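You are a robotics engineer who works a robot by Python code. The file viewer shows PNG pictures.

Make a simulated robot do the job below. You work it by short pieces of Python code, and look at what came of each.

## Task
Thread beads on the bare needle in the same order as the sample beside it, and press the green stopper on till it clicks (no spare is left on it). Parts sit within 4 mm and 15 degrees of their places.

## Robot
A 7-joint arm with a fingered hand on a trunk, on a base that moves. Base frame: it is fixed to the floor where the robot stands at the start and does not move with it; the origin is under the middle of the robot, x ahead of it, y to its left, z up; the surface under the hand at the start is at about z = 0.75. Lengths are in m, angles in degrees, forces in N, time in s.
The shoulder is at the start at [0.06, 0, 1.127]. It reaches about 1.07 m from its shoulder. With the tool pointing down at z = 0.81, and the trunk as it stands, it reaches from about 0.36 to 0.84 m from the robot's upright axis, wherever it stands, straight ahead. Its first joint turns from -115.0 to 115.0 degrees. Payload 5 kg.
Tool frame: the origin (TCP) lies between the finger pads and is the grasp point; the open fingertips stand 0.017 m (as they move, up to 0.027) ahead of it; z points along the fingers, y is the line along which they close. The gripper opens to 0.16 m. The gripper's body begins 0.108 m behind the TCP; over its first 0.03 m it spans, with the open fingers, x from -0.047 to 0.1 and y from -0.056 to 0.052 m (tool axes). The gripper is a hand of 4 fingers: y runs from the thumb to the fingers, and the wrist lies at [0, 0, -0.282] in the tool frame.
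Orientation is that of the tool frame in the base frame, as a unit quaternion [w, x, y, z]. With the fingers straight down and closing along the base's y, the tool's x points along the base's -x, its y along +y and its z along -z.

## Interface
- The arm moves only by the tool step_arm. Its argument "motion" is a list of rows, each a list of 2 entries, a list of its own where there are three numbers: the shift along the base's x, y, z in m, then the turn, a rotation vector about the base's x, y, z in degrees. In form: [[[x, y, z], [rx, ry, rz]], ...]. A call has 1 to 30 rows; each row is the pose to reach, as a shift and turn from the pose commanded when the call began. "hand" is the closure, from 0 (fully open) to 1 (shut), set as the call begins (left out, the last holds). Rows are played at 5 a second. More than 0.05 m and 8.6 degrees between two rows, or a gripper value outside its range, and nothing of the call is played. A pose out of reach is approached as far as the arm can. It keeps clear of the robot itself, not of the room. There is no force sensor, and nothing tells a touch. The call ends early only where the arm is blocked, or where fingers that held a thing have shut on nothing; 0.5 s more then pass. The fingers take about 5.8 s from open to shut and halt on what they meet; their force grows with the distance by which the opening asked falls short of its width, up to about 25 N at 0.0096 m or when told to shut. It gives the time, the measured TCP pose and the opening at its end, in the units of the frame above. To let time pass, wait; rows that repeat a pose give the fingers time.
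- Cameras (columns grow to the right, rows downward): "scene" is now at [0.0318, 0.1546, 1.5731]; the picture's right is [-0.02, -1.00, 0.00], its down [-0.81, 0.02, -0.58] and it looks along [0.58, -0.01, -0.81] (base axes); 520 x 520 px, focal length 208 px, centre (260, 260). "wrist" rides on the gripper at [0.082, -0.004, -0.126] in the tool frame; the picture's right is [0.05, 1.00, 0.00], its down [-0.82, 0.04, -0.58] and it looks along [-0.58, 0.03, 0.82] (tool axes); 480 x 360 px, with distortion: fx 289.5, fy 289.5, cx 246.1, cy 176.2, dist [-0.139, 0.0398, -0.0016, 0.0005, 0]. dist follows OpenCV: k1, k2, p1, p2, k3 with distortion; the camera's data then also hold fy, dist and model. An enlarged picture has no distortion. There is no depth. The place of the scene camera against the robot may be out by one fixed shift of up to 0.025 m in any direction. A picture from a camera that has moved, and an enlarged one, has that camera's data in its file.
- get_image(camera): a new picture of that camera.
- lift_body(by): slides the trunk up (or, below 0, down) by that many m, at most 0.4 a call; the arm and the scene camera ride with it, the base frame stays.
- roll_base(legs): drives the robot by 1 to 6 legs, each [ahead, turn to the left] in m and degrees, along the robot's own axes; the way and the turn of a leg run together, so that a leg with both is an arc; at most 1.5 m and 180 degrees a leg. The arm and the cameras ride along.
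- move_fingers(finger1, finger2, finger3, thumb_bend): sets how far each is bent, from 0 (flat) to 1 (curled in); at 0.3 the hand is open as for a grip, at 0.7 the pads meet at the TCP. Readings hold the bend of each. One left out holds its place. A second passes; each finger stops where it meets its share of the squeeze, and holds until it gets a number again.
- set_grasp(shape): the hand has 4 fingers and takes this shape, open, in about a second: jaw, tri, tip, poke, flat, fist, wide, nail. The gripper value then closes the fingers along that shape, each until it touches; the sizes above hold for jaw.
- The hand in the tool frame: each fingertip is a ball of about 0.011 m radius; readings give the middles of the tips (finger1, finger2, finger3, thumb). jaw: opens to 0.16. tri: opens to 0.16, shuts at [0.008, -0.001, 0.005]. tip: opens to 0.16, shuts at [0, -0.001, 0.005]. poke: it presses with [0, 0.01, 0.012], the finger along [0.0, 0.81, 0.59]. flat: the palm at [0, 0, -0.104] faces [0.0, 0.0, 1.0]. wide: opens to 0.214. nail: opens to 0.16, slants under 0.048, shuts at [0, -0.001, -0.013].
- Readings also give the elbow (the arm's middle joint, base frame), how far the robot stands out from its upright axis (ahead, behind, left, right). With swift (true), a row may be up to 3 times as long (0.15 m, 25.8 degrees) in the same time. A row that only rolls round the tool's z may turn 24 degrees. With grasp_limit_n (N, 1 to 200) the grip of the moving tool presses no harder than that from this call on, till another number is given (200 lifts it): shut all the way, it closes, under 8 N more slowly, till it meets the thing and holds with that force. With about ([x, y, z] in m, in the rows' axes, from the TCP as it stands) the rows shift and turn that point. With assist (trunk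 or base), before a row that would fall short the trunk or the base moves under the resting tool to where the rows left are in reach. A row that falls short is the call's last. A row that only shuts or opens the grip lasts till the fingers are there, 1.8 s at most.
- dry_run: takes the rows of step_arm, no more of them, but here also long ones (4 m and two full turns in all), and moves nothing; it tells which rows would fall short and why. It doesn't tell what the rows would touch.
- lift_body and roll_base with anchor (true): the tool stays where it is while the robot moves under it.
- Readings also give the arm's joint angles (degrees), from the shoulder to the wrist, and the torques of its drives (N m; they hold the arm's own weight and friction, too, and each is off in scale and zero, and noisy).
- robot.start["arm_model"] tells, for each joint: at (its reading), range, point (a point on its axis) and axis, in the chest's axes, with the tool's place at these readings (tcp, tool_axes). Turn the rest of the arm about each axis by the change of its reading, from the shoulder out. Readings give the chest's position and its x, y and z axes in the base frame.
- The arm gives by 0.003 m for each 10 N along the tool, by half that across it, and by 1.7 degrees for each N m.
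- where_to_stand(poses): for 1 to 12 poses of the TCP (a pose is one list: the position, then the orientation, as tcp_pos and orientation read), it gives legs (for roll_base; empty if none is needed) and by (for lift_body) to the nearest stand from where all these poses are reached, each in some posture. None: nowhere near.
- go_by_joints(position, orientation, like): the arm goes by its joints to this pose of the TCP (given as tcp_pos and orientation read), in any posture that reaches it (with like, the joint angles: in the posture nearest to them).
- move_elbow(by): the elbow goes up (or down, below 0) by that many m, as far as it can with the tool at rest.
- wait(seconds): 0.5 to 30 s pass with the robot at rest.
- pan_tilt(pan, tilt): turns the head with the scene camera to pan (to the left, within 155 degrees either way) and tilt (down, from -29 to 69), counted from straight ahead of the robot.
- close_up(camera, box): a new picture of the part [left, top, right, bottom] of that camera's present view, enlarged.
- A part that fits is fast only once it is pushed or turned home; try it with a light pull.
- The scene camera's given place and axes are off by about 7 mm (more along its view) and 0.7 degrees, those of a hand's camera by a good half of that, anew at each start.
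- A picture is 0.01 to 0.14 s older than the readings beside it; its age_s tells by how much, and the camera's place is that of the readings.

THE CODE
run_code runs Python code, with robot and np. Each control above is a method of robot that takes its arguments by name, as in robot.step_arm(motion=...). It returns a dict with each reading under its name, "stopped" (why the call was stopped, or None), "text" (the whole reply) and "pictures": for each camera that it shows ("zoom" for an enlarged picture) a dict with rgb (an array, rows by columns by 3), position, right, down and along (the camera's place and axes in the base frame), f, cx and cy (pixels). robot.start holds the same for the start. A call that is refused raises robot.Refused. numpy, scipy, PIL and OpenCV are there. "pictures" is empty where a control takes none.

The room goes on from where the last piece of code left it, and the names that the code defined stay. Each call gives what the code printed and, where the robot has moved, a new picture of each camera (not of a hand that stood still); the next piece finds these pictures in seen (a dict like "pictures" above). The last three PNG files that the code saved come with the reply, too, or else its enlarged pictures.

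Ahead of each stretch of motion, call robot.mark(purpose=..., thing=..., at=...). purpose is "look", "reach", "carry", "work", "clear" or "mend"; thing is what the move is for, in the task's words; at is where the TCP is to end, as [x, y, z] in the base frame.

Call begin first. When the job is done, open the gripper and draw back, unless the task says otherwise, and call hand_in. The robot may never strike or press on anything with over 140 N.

Request:
begin()

```text
The code runs in /workdir/runs/start0.
t: 0.0
tcp_pos: [0.4798, 0.2396, 1.1472]
orientation: [0.001, 0.0, 1.0, 0.0]
opening: 0.1598
shape: jaw
bend: [0.3, 0.3, 0.3, 0.3]
fingertips: [[0.0298, 0.0903, 0.0068], [0.0001, 0.0898, 0.0071], [-0.0297, 0.0895, 0.0076], [-0.0007, -0.0913, 0.0045]]
joint angles: [-20.0, 8.4, 10.8, 98.3, -27.1, 87.3, -84.3]
joint torques: [1.6, -17.42, 0.65, -11.82, 0.3, 0.11, 0.32]
elbow: [0.1468, 0.0405, 1.5046]
trunk travel left (down, up): [-0.736, 0.254]
robot x, y, heading: [-0.0012, -0.0003, -0.2]
stands out: [0.53, 0.302, 0.345, 0.345]
chest position: [0.0006, -0.0008, 1.1268]
chest axes: [[1.0, 0.0, 0.0], [0.0, 1.0, -0.0001], [0.0, 0.0001, 1.0]]
head pan, tilt: [-1.4, 54.5]
at 0 s; pictures: scene, wrist
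```

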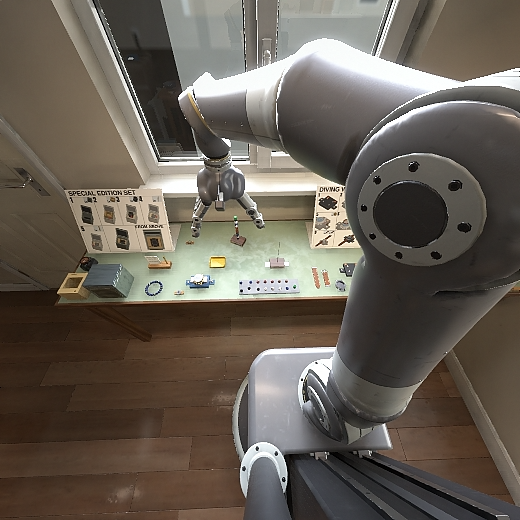

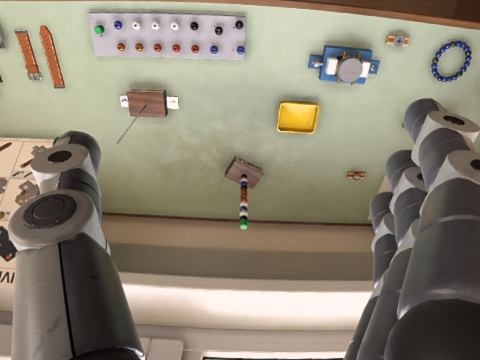

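```python
print(robot.start.keys())
print(robot.start['arm_model'])
from PIL import Image
def save(p,name): Image.fromarray(p['rgb']).save(name)
Z={}
def zoom(cam,box,name):
    r=robot.close_up(camera=cam,box=box)
    p=r['pictures']['zoom']; Z[name]=p; save(p,name+'.png')
    print(name,{k:(v if k!='rgb' else v.shape) for k,v in p.items()})
    return p
zoom('scene',[210,205,310,305],'s0')
zoom('wrist',[80,0,260,135],'w0')
zoom('wrist',[190,150,300,235],'w1')
```

```text
dict_keys(['stopped', 'text', 't', 'tcp_pos', 'orientation', 'opening', 'shape', 'bend', 'fingertips', 'joint angles', 'joint torques', 'elbow', 'trunk travel left (down, up)', 'robot x, y, heading', 'stands out', 'chest position', 'chest axes', 'head pan, tilt', 'pictures', 'arm_model'])
{'at': [-19.98, 8.42, 10.85, 98.34, -27.14, 87.28, -84.31], 'range': [[-112.0, 112.0], [-18.0, 155.0], [-147.0, 147.0], [2.0, 147.0], [-164.0, 164.0], [-164.0, 164.0], [-172.0, 172.0]], 'point': [[0.06, -0.0001, -0.0999], [0.06, -0.0001, 0.0001], [0.0759, 0.0056, 0.1149], [0.1468, 0.0393, 0.3771], [0.2601, 0.1066, 0.379], [0.4793, 0.2393, 0.3027], [0.4793, 0.2393, 0.2327]], 'axis': [[0.0, 0.0001, -1.0], [-0.3417, 0.9398, 0.0001], [0.1376, 0.0499, 0.9892], [-0.5106, 0.8594, 0.0276], [0.8198, 0.4963, -0.2856], [-0.0858, 0.8618, -0.4999], [0.0, 0.0003, -1.0]], 'slides': [False, False, False, False, False, False, False], 'tcp': [0.4793, 0.2393, 0.021], 'tool_axes': [[-1.0, 0.0, 0.0], [0.0, 1.0, 0.0003], [0.0, 0.0003, -1.0]]}
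s0 {'position': array([0.0318, 0.1546, 1.5731]), 'right': array([-2.360e-02, -9.997e-01,  1.000e-04]), 'down': array([-0.8143,  0.0191, -0.5802]), 'along': array([ 0.58  , -0.0138, -0.8145]), 'f': 1081.8, 'cx': 260.0, 'cy': 286.0, 'age_s': 0.045, 'rgb': (520, 520, 3)}
w0 {'position': array([0.3968, 0.2344, 1.2732]), 'right': array([-5.200e-02,  9.987e-01,  6.000e-04]), 'down': array([0.8153, 0.042 , 0.5775]), 'along': array([ 0.5767,  0.0306, -0.8164]), 'f': 685.9, 'cx': 438.5, 'cy': 456.1, 'age_s': 0.025, 'rgb': (358, 480, 3)}
w1 {'position': array([0.3968, 0.2344, 1.2732]), 'right': array([-5.200e-02,  9.987e-01,  6.000e-04]), 'down': array([0.8153, 0.042 , 0.5775]), 'along': array([ 0.5767,  0.0306, -0.8164]), 'f': 1208.1, 'cx': 244.6, 'cy': 110.0, 'age_s': 0.025, 'rgb': (358, 480, 3)}
at 0 s; pictures: s0.png, w0.png, w1.png
```

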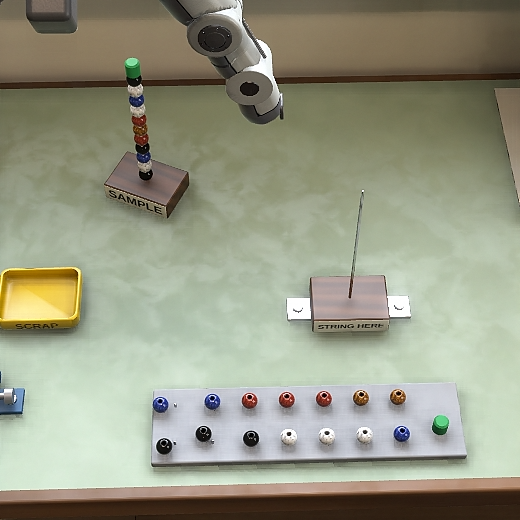

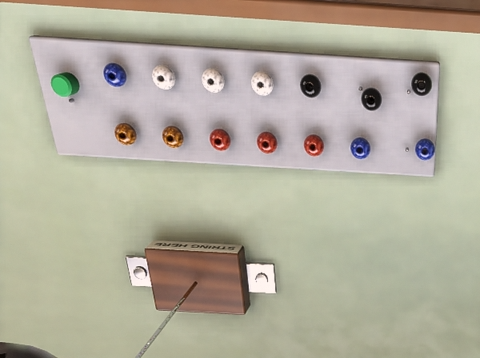

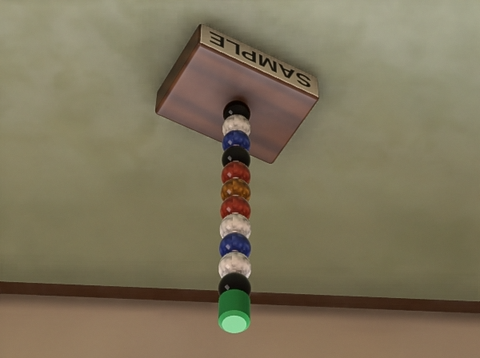

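```python
import cv2
def up(name,k=2,out=None):
    im=Image.fromarray(Z[name]['rgb']); im=im.resize((im.width*k,im.height*k),Image.LANCZOS); im.save(out or name+'.png')
zoom('wrist',[85,5,165,65],'w2'); up('w2')
zoom('wrist',[170,5,250,65],'w3'); up('w3')
zoom('scene',[220,213,306,299],'s1'); up('s1',3)
```

```text
w2 {'position': array([0.3968, 0.2344, 1.2732]), 'right': array([-5.200e-02,  9.987e-01,  6.000e-04]), 'down': array([0.8153, 0.042 , 0.5775]), 'along': array([ 0.5767,  0.0306, -0.8164]), 'f': 1446.2, 'cx': 888.2, 'cy': 930.5, 'age_s': 0.025, 'rgb': (358, 480, 3)}
w3 {'position': array([0.3968, 0.2344, 1.2732]), 'right': array([-5.200e-02,  9.987e-01,  6.000e-04]), 'down': array([0.8153, 0.042 , 0.5775]), 'along': array([ 0.5767,  0.0306, -0.8164]), 'f': 1535.6, 'cx': 443.0, 'cy': 959.3, 'age_s': 0.025, 'rgb': (358, 480, 3)}
s1 {'position': array([0.0318, 0.1546, 1.5731]), 'right': array([-2.360e-02, -9.997e-01,  1.000e-04]), 'down': array([-0.8143,  0.0191, -0.5802]), 'along': array([ 0.58  , -0.0138, -0.8145]), 'f': 1257.9, 'cx': 241.9, 'cy': 284.2, 'age_s': 0.045, 'rgb': (520, 520, 3)}
at 0 s; pictures: w2.png, w3.png, s1.png
```

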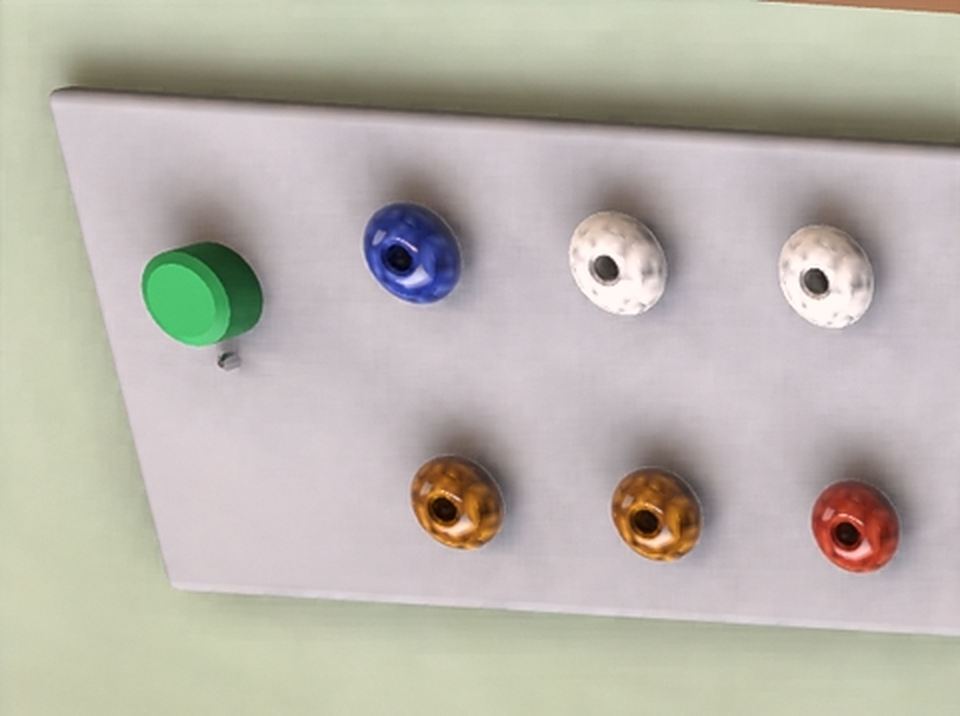

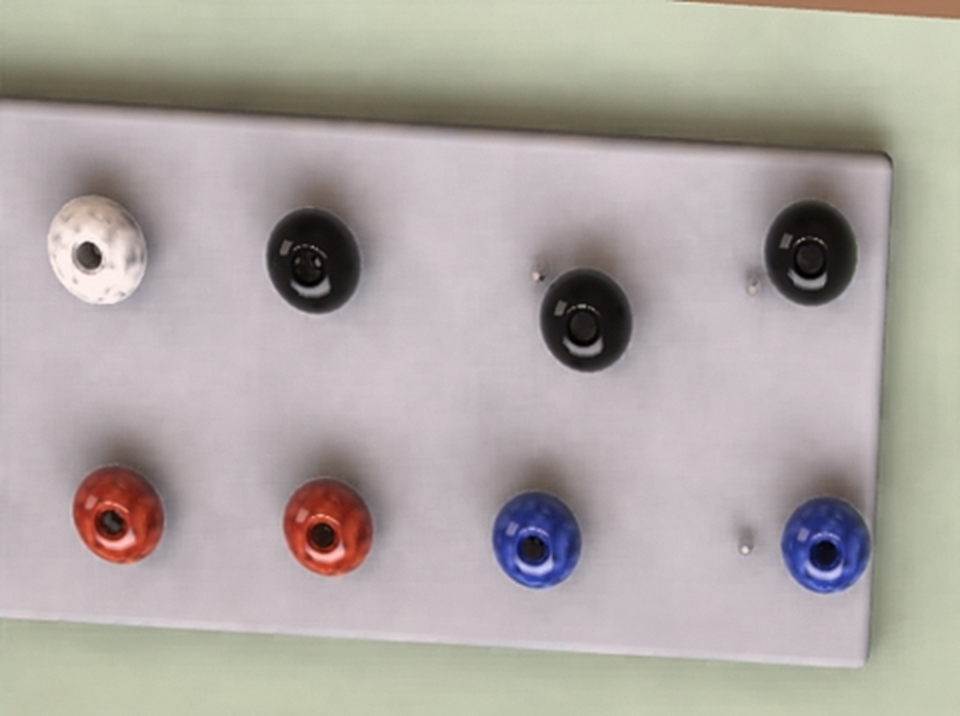

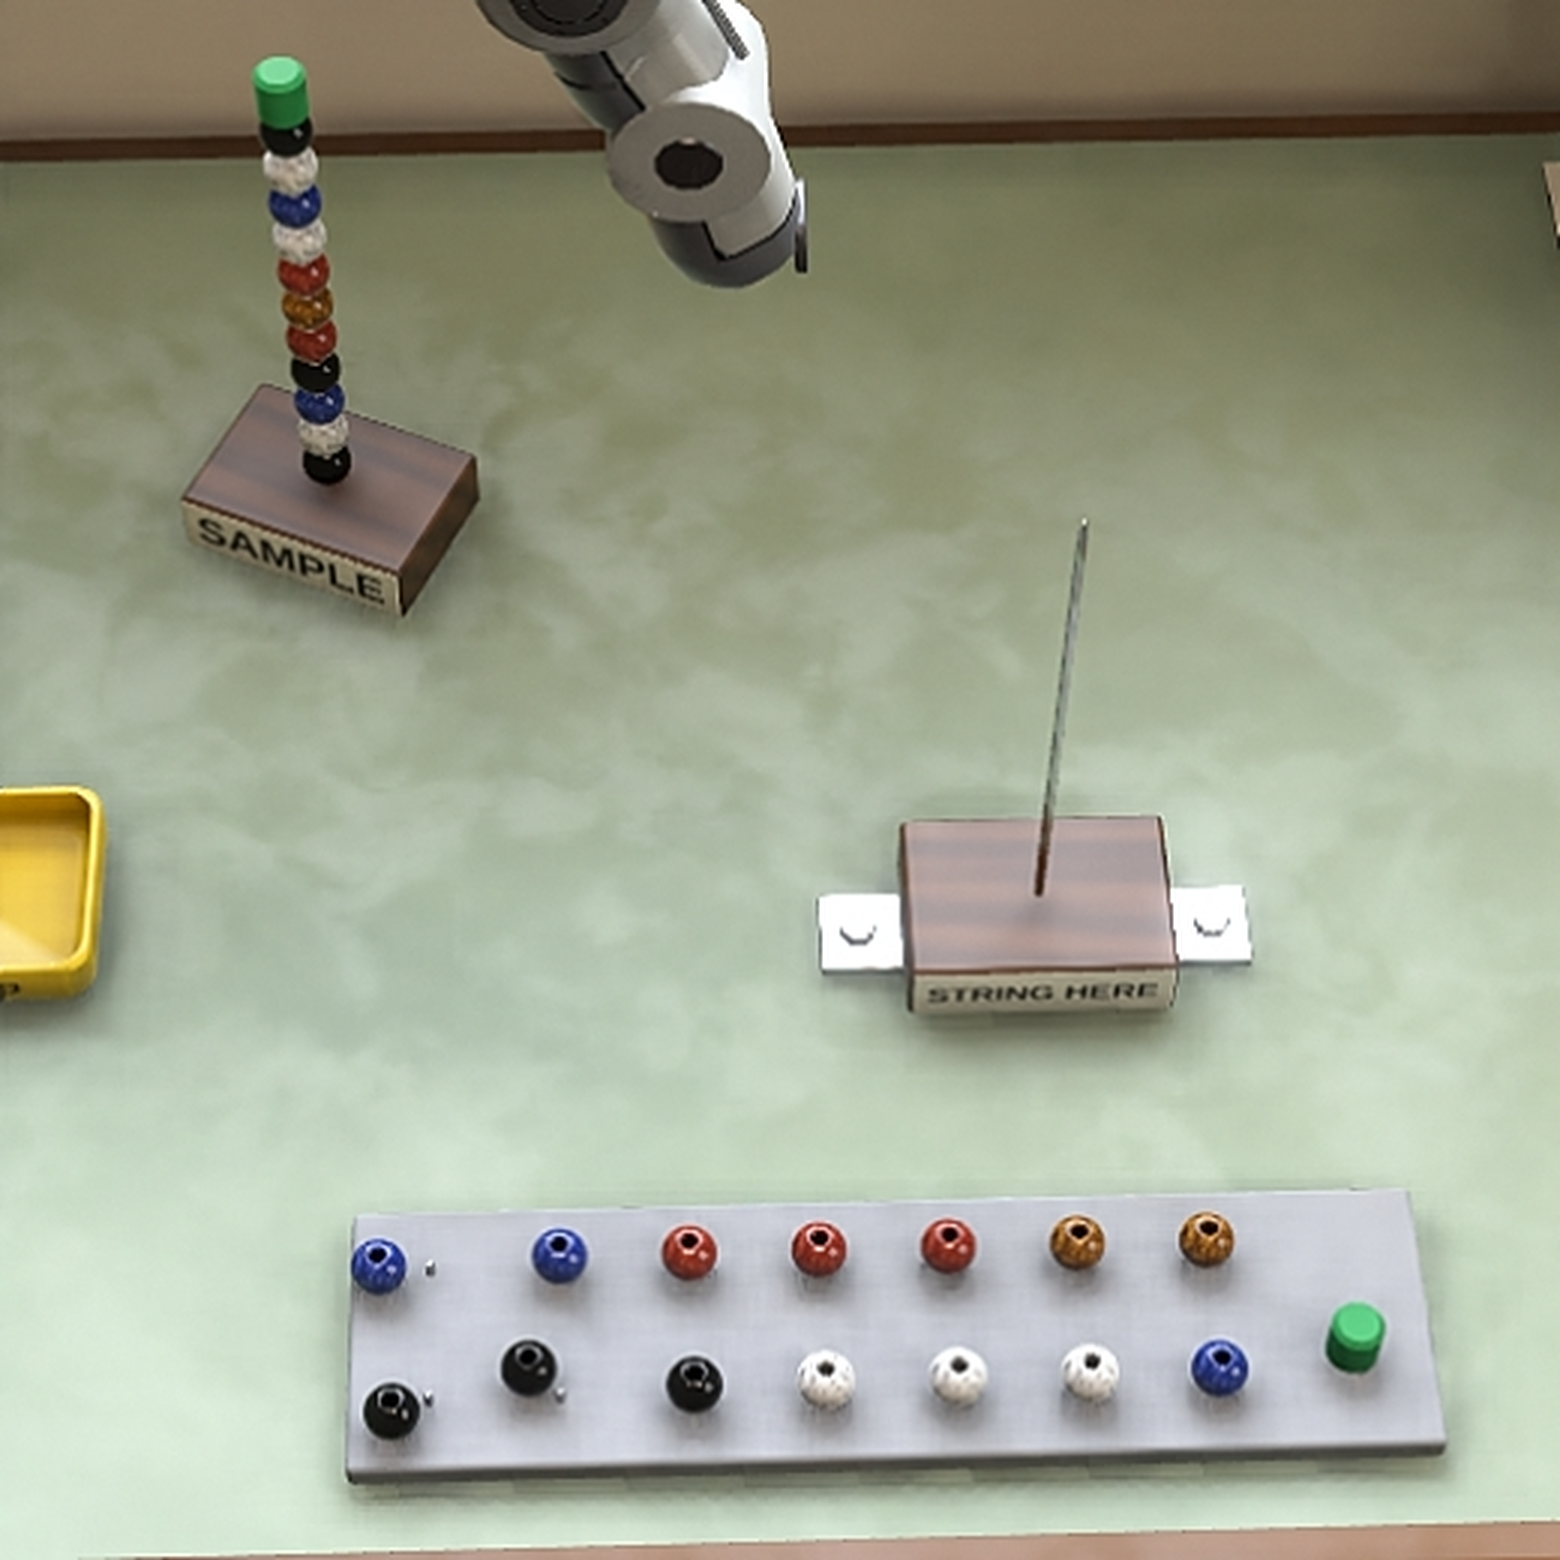

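```python
def ray(p,u,v,k=1):
    u=(u+0.5)/k-0.5; v=(v+0.5)/k-0.5
    d=p['along']+p['right']*(u-p['cx'])/p['f']+p['down']*(v-p['cy'])/p['f']
    return np.array(p['position']),d/np.linalg.norm(d)
def tri(rays):
    A=np.zeros((3,3));b=np.zeros(3)
    for o,d in rays:
        M=np.eye(3)-np.outer(d,d);A+=M;b+=M@o
    x=np.linalg.solve(A,b)
    return x,[np.linalg.norm(np.cross(x-o,d)) for o,d in rays]
def onz(r,z):
    o,d=r; return o+d*(z-o[2])/d[2]
np.set_printoptions(precision=4,suppress=True,linewidth=150)
pairs={'stop':('w2',(180,297),(1359,1322)),'blue_n':('w2',(398,257),(1222,1356)),'wh3':('w2',(605,269),(1091,1360)),'wh2':('w2',(815,283),(958,1365)),
'amb2':('w2',(443,510),(1209,1227)),'amb1':('w2',(647,521),(1079,1230)),'red3':('w2',(846,533),(949,1234)),
'wh1':('w3',(87,256),(826,1368)),'bk3':('w3',(308,266),(694,1372)),'bk2':('w3',(583,326),(528,1356)),'bk1':('w3',(810,258),(390,1399)),
'red2':('w3',(111,522),(819,1238)),'red1':('w3',(322,535),(689,1240)),'blue2':('w3',(533,549),(559,1244)),'blue1':('w3',(825,553),(377,1254))}
for k,(w,a,b) in pairs.items():
    r1=ray(Z[w],*a,2);r2=ray(Z['s1'],*b,3)
    x,e=tri([r1,r2]);print(k,x,np.round(e,4),onz(r1,0.772),onz(r2,0.772))
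zoom('wrist',[105,85,185,150],'w4'); up('w4')
```

```text
stop [ 0.4706 -0.0119  0.7572] [0.0022 0.0022] [ 0.4698 -0.0069  0.772 ] [ 0.461  -0.0071  0.772 ]
blue_n [0.4639 0.0219 0.7533] [0.002 0.002] [0.4626 0.0278 0.772 ] [0.4527 0.0266 0.772 ]
wh3 [0.4642 0.0538 0.7519] [0.002 0.002] [0.4626 0.059  0.772 ] [0.4523 0.0579 0.772 ]
wh2 [0.4649 0.086  0.7493] [0.002 0.002] [0.4628 0.0907 0.772 ] [0.4518 0.0896 0.772 ]
amb2 [0.5006 0.0213 0.7528] [0.0024 0.0024] [0.4982 0.027  0.772 ] [0.4879 0.0263 0.772 ]
amb1 [0.5012 0.0537 0.751 ] [0.002 0.002] [0.4981 0.0592 0.772 ] [0.4878 0.058  0.772 ]
red3 [0.5018 0.0861 0.7491] [0.0021 0.0021] [0.4982 0.0907 0.772 ] [0.4874 0.0897 0.772 ]
wh1 [0.4653 0.1185 0.7476] [0.0016 0.0016] [0.4628 0.1225 0.772 ] [0.4517 0.121  0.772 ]
bk3 [0.4654 0.1513 0.7463] [0.0011 0.0011] [0.4624 0.1543 0.772 ] [0.4514 0.1523 0.772 ]
bk2 [0.472  0.1924 0.7434] [0.0007 0.0007] [0.4682 0.194  0.772 ] [0.4566 0.1918 0.772 ]
bk1 [0.4611 0.2266 0.7427] [0.0002 0.0002] [0.4576 0.2269 0.772 ] [0.4459 0.2243 0.772 ]
red2 [0.5028 0.1186 0.7463] [0.0019 0.0019] [0.4985 0.1226 0.772 ] [0.4871 0.1213 0.772 ]
red1 [0.5035 0.1515 0.7448] [0.0015 0.0015] [0.4987 0.1544 0.772 ] [0.4873 0.1529 0.772 ]
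blue2 [0.5048 0.1845 0.7415] [0.0012 0.0012] [0.499  0.1863 0.772 ] [0.4869 0.1845 0.772 ]
blue1 [0.5035 0.231  0.7399] [0.0006 0.0006] [0.4972 0.2306 0.772 ] [0.4852 0.2285 0.772 ]
w4 {'position': array([0.3968, 0.2344, 1.2732]), 'right': array([-0.052 ,  0.9987,  0.0006]), 'down': array([0.8153, 0.042 , 0.5775]), 'along': array([ 0.5767,  0.0306, -0.8164]), 'f': 1503.9, 'cx': 783.9, 'cy': 495.3, 'age_s': 0.025, 'rgb': (358, 480, 3)}
at 0 s; pictures: w4.png
```

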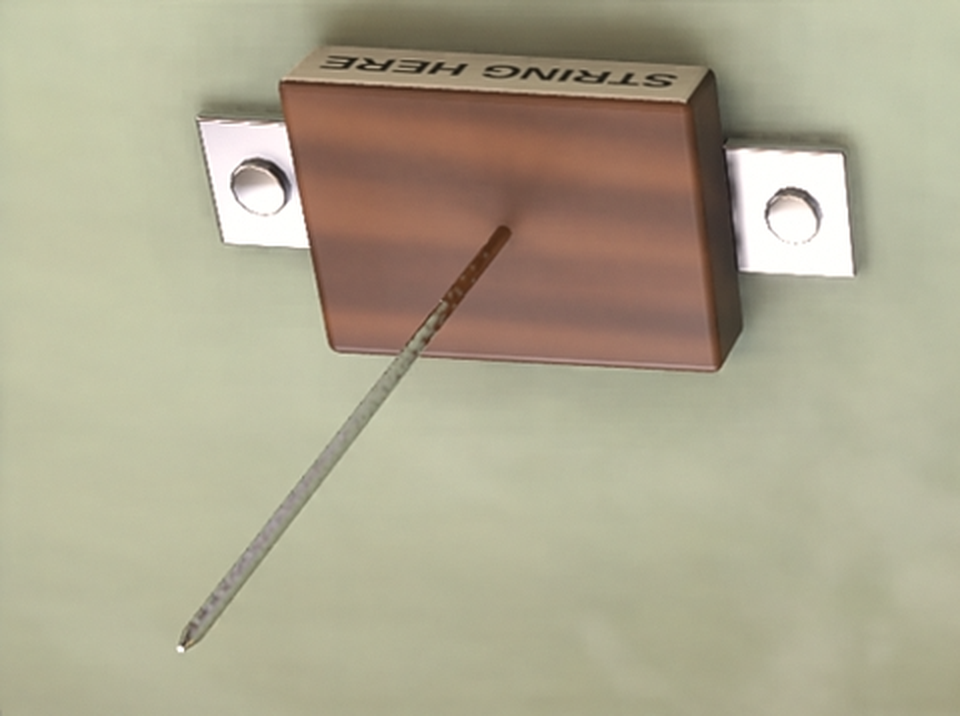

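```python
for k,a,b in [('tip',(180,650),(1085,520)),('base',(505,231),(1039,893))]:
    r1=ray(Z['w4'],*a,2);r2=ray(Z['s1'],*b,3)
    print(k,tri([r1,r2]),onz(r1,0.77),onz(r2,0.77),onz(r1,0.91),onz(r2,0.91),onz(r1,0.90),onz(r2,0.90))
# bead dia
print(np.linalg.norm(onz(ray(Z['w3'],765,252,2),0.765)-onz(ray(Z['w3'],857,252,2),0.765)))
print('hole',np.linalg.norm(onz(ray(Z['w3'],812,553,2),0.77)-onz(ray(Z['w3'],839,553,2),0.77)))
print('stop',np.linalg.norm(onz(ray(Z['s1'],1334,1325,3),0.77)-onz(ray(Z['s1'],1386,1325,3),0.77)))
print(robot.start['pictures']['wrist'].keys(), {k:v for k,v in robot.start['pictures']['wrist'].items() if k!='rgb'})
import os; print(os.listdir('.'))
zoom('wrist',[205,168,285,235],'w5'); up('w5')
```

```text
tip (array([0.6054, 0.0556, 0.9045]), [np.float64(0.003886743994701518), np.float64(0.0038867439947014725)]) [ 0.6867 -0.0138  0.77  ] [0.7155 0.0384 0.77  ] [0.606  0.0553 0.91  ] [0.5963 0.0587 0.91  ] [0.6118 0.0503 0.9   ] [0.6048 0.0572 0.9   ]
base (array([0.6065, 0.0556, 0.7489]), [np.float64(0.0030186717381254706), np.float64(0.0030186717381254394)]) [0.6002 0.0603 0.77  ] [0.5892 0.0603 0.77  ] [0.5436 0.1087 0.91  ] [0.4921 0.0768 0.91  ] [0.5476 0.1053 0.9   ] [0.499  0.0756 0.9   ]
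0.013473953972050893
hole 0.004121902288492442
stop 0.012476718487107576
dict_keys(['position', 'right', 'down', 'along', 'f', 'cx', 'cy', 'fy', 'dist', 'model', 'age_s', 'rgb']) {'position': array([0.3968, 0.2344, 1.2732]), 'right': array([-0.052 ,  0.9987,  0.0006]), 'down': array([0.8153, 0.042 , 0.5775]), 'along': array([ 0.5767,  0.0306, -0.8164]), 'f': 289.5, 'cx': 246.1, 'cy': 176.2, 'fy': 289.5, 'dist': array([-0.139 ,  0.0398, -0.0016,  0.0005,  0.    ]), 'model': 'radial', 'age_s': 0.025}
['now.json', '.link', 's0.png', 'w2.png', '.new', '.mark', 'w4.png', '.shown', 's1.png', 'printed.txt', 'w0.png', 'pics', 'w3.png', 'w1.png']
w5 {'position': array([0.3968, 0.2344, 1.2732]), 'right': array([-0.052 ,  0.9987,  0.0006]), 'down': array([0.8153, 0.042 , 0.5775]), 'along': array([ 0.5767,  0.0306, -0.8164]), 'f': 1533.4, 'cx': 245.9, 'cy': 43.7, 'age_s': 0.025, 'rgb': (358, 480, 3)}
at 0 s; pictures: w5.png
```

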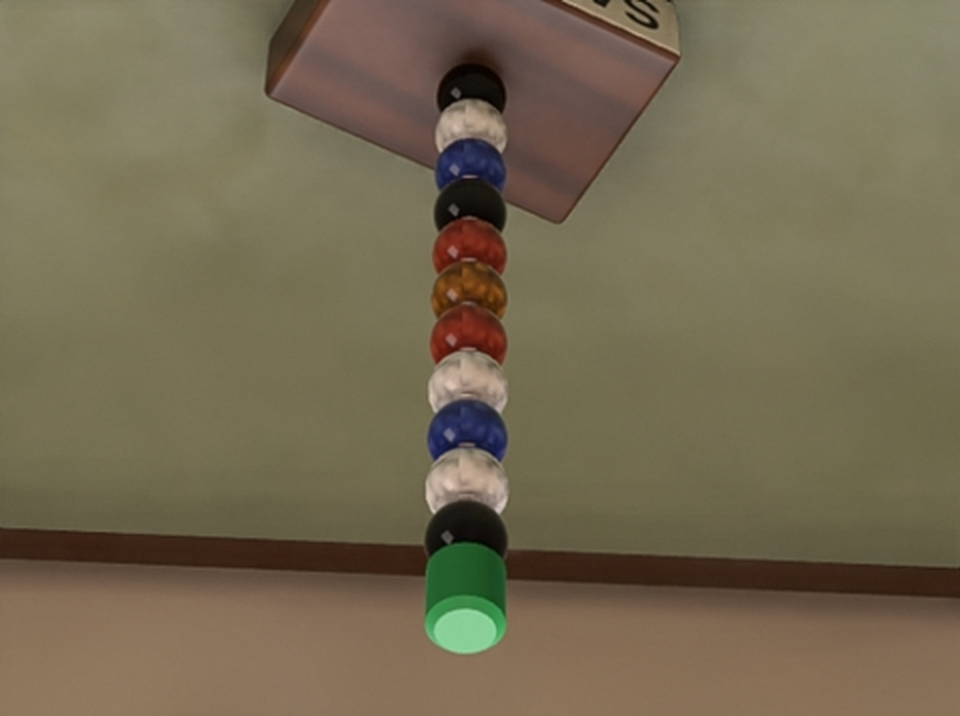

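```python
zoom('scene',[180,155,275,250],'s2'); up('s2')
Image.fromarray(robot.start['pictures']['wrist']['rgb']).resize((1200,900),Image.LANCZOS).save('wfull.png')
print(robot.where_to_stand(poses=[[0.46,0.22,0.76,0,0,1,0],[0.47,-0.01,0.76,0,0,1,0],[0.603,0.057,0.95,0,0,1,0]])['text'])
print(robot.dry_run(motion=[[[-0.02,-0.085,-0.3],[0,0,0]],[[-0.02,-0.085,-0.385],[0,0,0]],[[0.123,-0.18,-0.2],[0,0,0]],[[-0.01,-0.25,-0.385],[0,0,0]]])['text'])
```

```text
s2 {'position': array([0.0318, 0.1546, 1.5731]), 'right': array([-0.0236, -0.9997,  0.0001]), 'down': array([-0.8143,  0.0191, -0.5802]), 'along': array([ 0.58  , -0.0138, -0.8145]), 'f': 1138.7, 'cx': 437.9, 'cy': 574.7, 'age_s': 0.045, 'rgb': (520, 520, 3)}
legs: []
by: 0.0
every row is in reach
fingertips at the last pose, as now bent (base frame): [[0.439, 0.079, 0.756], [0.469, 0.079, 0.756], [0.499, 0.079, 0.756], [0.469, -0.103, 0.759]]
at 0 s; pictures: scene, wrist, s2.png, wfull.png
```

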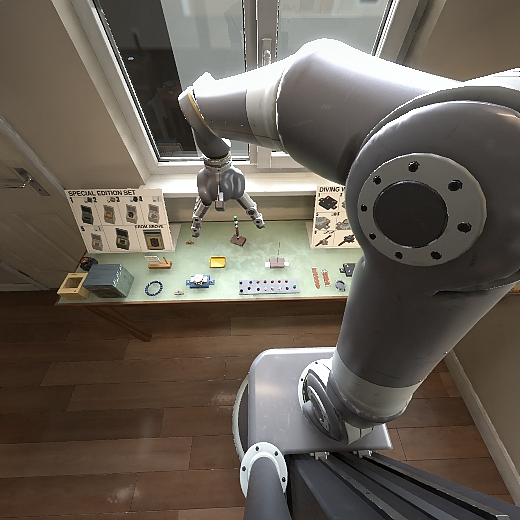

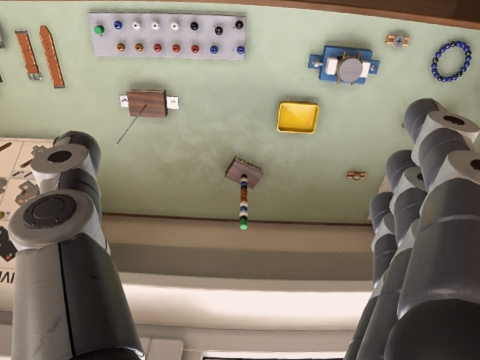

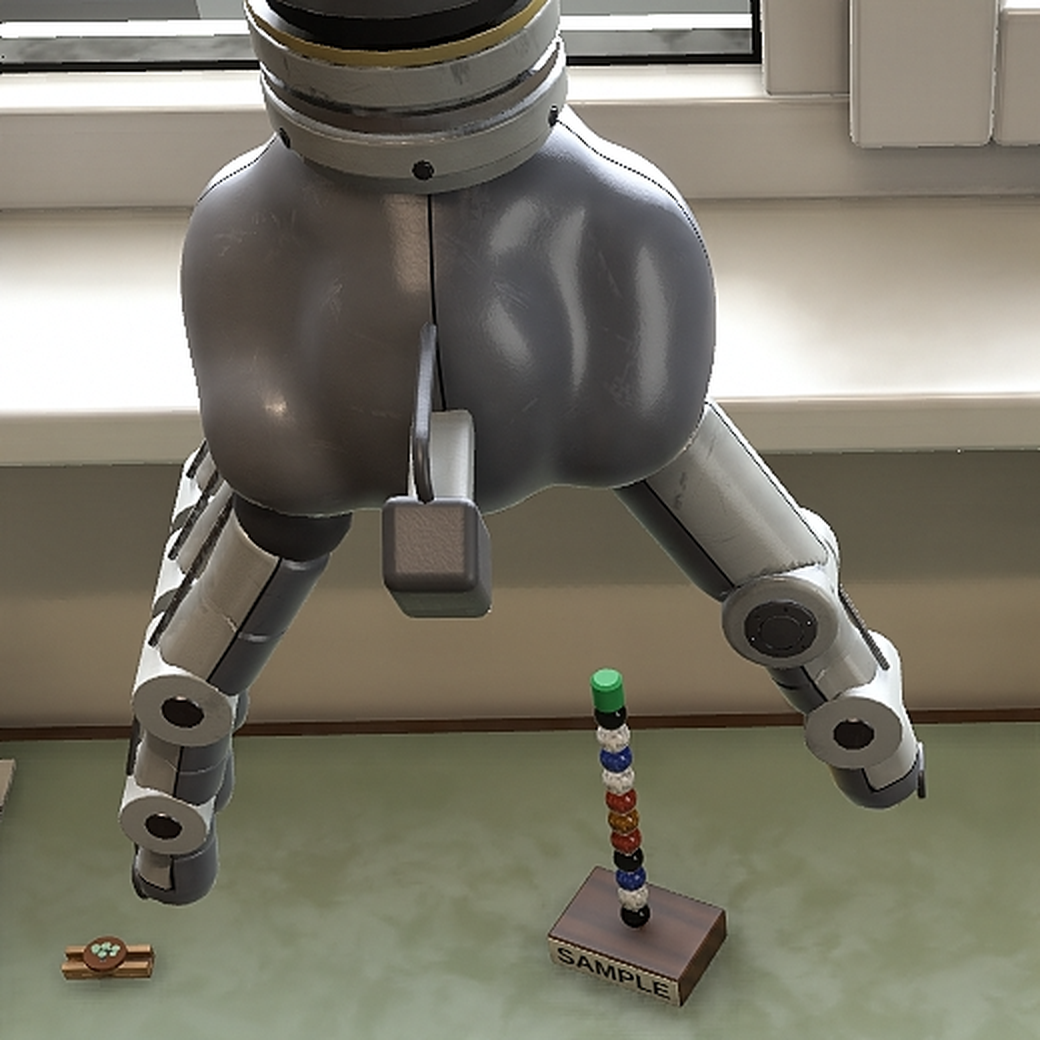

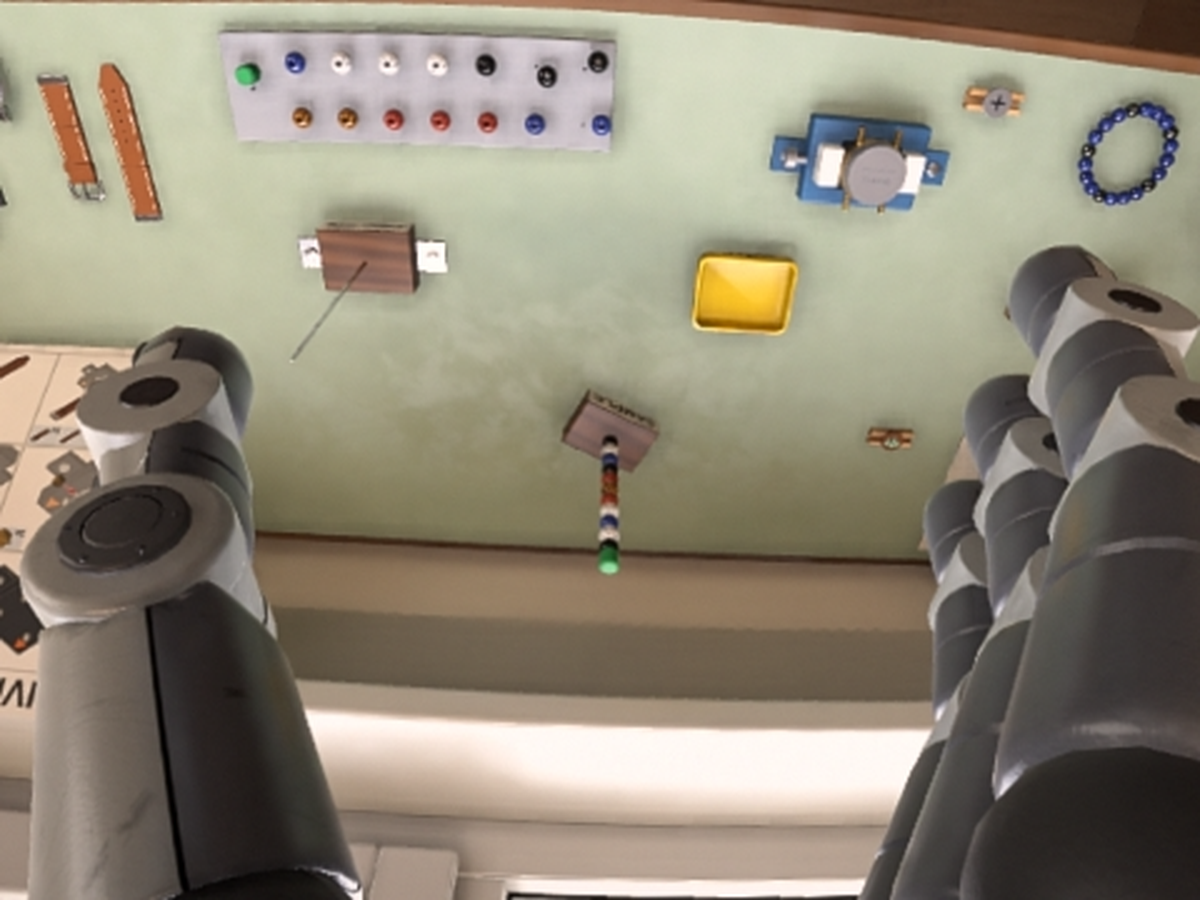

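```python
from scipy.spatial.transform import Rotation as Rot
from scipy.interpolate import CubicSpline
import pickle
cmd={'p':np.array([0.4798,0.2396,1.1472]),'yaw':0.0}
LOG=[]
def show(r):
    print('t',r['t'],'tcp',r['tcp_pos'],'q',r['orientation'],'open',r['opening'],'stopped',r['stopped'])
    print(' cmd',cmd['p'],cmd['yaw'],'tips',r['fingertips'][1],r['fingertips'][3],'J',r['joint angles'],'chest',r['chest position'])
def play(P,Y=None,quiet=False,**kw):
    P=np.array(P); 
    if Y is None: Y=[cmd['yaw']]*len(P)
    rows=[[list(map(float,p-cmd['p'])),[0,0,float(y-cmd['yaw'])]] for p,y in zip(P,Y)]
    r=robot.step_arm(motion=rows,**kw)
    cmd['p']=P[-1].copy();cmd['yaw']=Y[-1]
    global last; last=r
    LOG.append((dict(p=cmd['p'].copy(),yaw=cmd['yaw']),r))
    if not quiet or r['stopped']: show(r)
    return r
def ease(n): 
    t=np.arange(1,n+1)/n; return t*t*(3-2*t)
def line(to,n,yaw=None,**kw):
    s=ease(n); to=np.array(to,float); yaw=cmd['yaw'] if yaw is None else yaw
    return play(cmd['p']+s[:,None]*(to-cmd['p']),cmd['yaw']+s*(yaw-cmd['yaw']),**kw)
robot.mark(purpose='reach',thing='black bead',at=[0.462,0.154,0.775])
r=robot.set_grasp(shape='tip'); print(r['text'])
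r=line([0.467,0.178,0.97],14,yaw=-45,hand=0.85); print(r['text'])
```

```text
t: 0.9
tcp_pos: [0.4798, 0.2396, 1.1472]
orientation: [0.001, 0.0, 1.0, 0.0]
opening: 0.1598
shape: tip
bend: [0.03, 0.3, 0.03, 0.25]
fingertips: [[0.0299, 0.123, -0.0134], [0.0001, 0.0898, 0.0071], [-0.0301, 0.1231, -0.0141], [-0.0004, -0.0933, 0.0043]]
joint angles: [-20.0, 8.4, 10.8, 98.3, -27.1, 87.3, -84.3]
joint torques: [1.78, -17.46, 0.32, -12.1, 0.28, 0.05, 0.35]
elbow: [0.1468, 0.0405, 1.5046]
trunk travel left (down, up): [-0.736, 0.254]
robot x, y, heading: [-0.0012, -0.0003, -0.2]
stands out: [0.53, 0.302, 0.378, 0.345]
chest position: [0.0007, -0.0007, 1.1268]
chest axes: [[1.0, 0.0, 0.0], [0.0, 1.0, -0.0001], [0.0, 0.0001, 1.0]]
head pan, tilt: [-1.4, 54.5]
t 4.2 tcp [0.4661, 0.1782, 0.9723] q [-0.001, 0.381, 0.924, -0.001] open 0.0253 stopped None
 cmd [0.467 0.178 0.97 ] -45.0 tips [-0.0001, 0.0231, 0.006] [0.0008, -0.0252, 0.0038] J [-19.4, 14.0, 4.6, 119.3, -16.0, 54.9, -34.7] chest [0.0006, -0.0008, 1.1268]
t: 4.2
tcp_pos: [0.4661, 0.1782, 0.9723]
orientation: [-0.001, 0.381, 0.924, -0.001]
opening: 0.0253
shape: tip
bend: [0.05, 0.64, 0.05, 0.64]
fingertips: [[0.0302, 0.1188, -0.0105], [-0.0001, 0.0231, 0.006], [-0.0297, 0.1197, -0.0101], [0.0008, -0.0252, 0.0038]]
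joint angles: [-19.4, 14.0, 4.6, 119.3, -16.0, 54.9, -34.7]
joint torques: [1.25, -17.68, 0.45, -9.29, 0.12, -0.02, 0.35]
elbow: [0.1839, 0.0465, 1.4957]
joints allow a turn about the tool's z of: [330.0, -170.0]
trunk travel left (down, up): [-0.736, 0.254]
robot x, y, heading: [-0.0012, -0.0003, -0.2]
stands out: [0.59, 0.302, 0.345, 0.345]
chest position: [0.0006, -0.0008, 1.1268]
chest axes: [[1.0, 0.0, 0.0], [0.0, 1.0, -0.0001], [0.0, 0.0001, 1.0]]
head pan, tilt: [-1.4, 54.5]
at 4 s; pictures: scene, wrist
```

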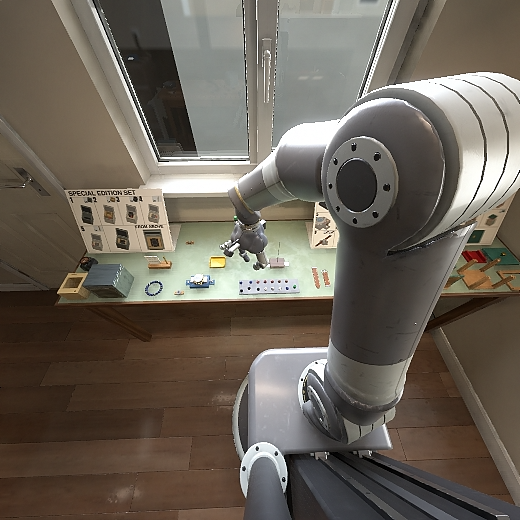

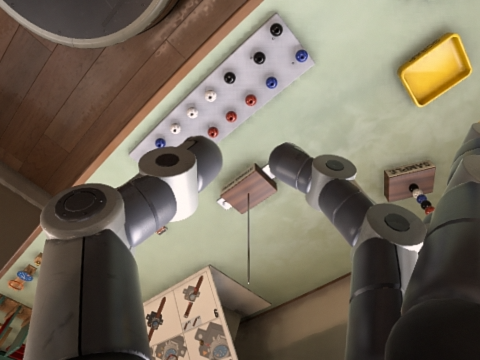

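```python
r=robot.get_image(camera='wrist'); print(r['text'])
zoom('wrist',[215,15,320,94],'a1'); up('a1')
zoom('wrist',[150,75,260,157],'a2'); up('a2')
zoom('wrist',[165,155,345,290],'a3'); up('a3')
zoom('wrist',[210,160,290,220],'a4')
zoom('wrist',[210,240,290,300],'a5')
def mosaic(names,out,k=2,cols=2):
    ims=[Image.fromarray(Z[n]['rgb']) for n in names]; ims=[i.resize((i.width*k,i.height*k),Image.LANCZOS) for i in ims]
    w=max(i.width for i in ims);h=max(i.height for i in ims)
    M=Image.new('RGB',(w*min(cols,len(ims)),h*((len(ims)+cols-1)//cols)))
    for j,i in enumerate(ims): M.paste(i,((j%cols)*w,(j//cols)*h))
    M.save(out)
mosaic(['a1','a2'],'m1.png');mosaic(['a4','a5'],'m2.png'); up('a3')
```

```text
taken
a1 {'position': array([0.4051, 0.2333, 1.0957]), 'right': array([ 0.6693,  0.7431, -0.0031]), 'down': array([ 0.6093, -0.5465,  0.5746]), 'along': array([ 0.4252, -0.3864, -0.8185]), 'f': 1204.1, 'cx': 146.1, 'cy': 703.7, 'age_s': 0.032, 'rgb': (358, 480, 3)}
a2 {'position': array([0.4051, 0.2333, 1.0957]), 'right': array([ 0.6693,  0.7431, -0.0031]), 'down': array([ 0.6093, -0.5465,  0.5746]), 'along': array([ 0.4252, -0.3864, -0.8185]), 'f': 1217.5, 'cx': 418.9, 'cy': 438.9, 'age_s': 0.032, 'rgb': (358, 480, 3)}
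a3 {'position': array([0.4051, 0.2333, 1.0957]), 'right': array([ 0.6693,  0.7431, -0.0031]), 'down': array([ 0.6093, -0.5465,  0.5746]), 'along': array([ 0.4252, -0.3864, -0.8185]), 'f': 740.7, 'cx': 215.9, 'cy': 55.0, 'age_s': 0.032, 'rgb': (358, 480, 3)}
a4 {'position': array([0.4051, 0.2333, 1.0957]), 'right': array([ 0.6693,  0.7431, -0.0031]), 'down': array([ 0.6093, -0.5465,  0.5746]), 'along': array([ 0.4252, -0.3864, -0.8185]), 'f': 1719.0, 'cx': 216.5, 'cy': 96.3, 'age_s': 0.032, 'rgb': (358, 480, 3)}
a5 {'position': array([0.4051, 0.2333, 1.0957]), 'right': array([ 0.6693,  0.7431, -0.0031]), 'down': array([ 0.6093, -0.5465,  0.5746]), 'along': array([ 0.4252, -0.3864, -0.8185]), 'f': 1636.7, 'cx': 217.1, 'cy': -363.9, 'age_s': 0.032, 'rgb': (358, 480, 3)}
at 4 s; pictures: m1.png, m2.png, a3.png
```

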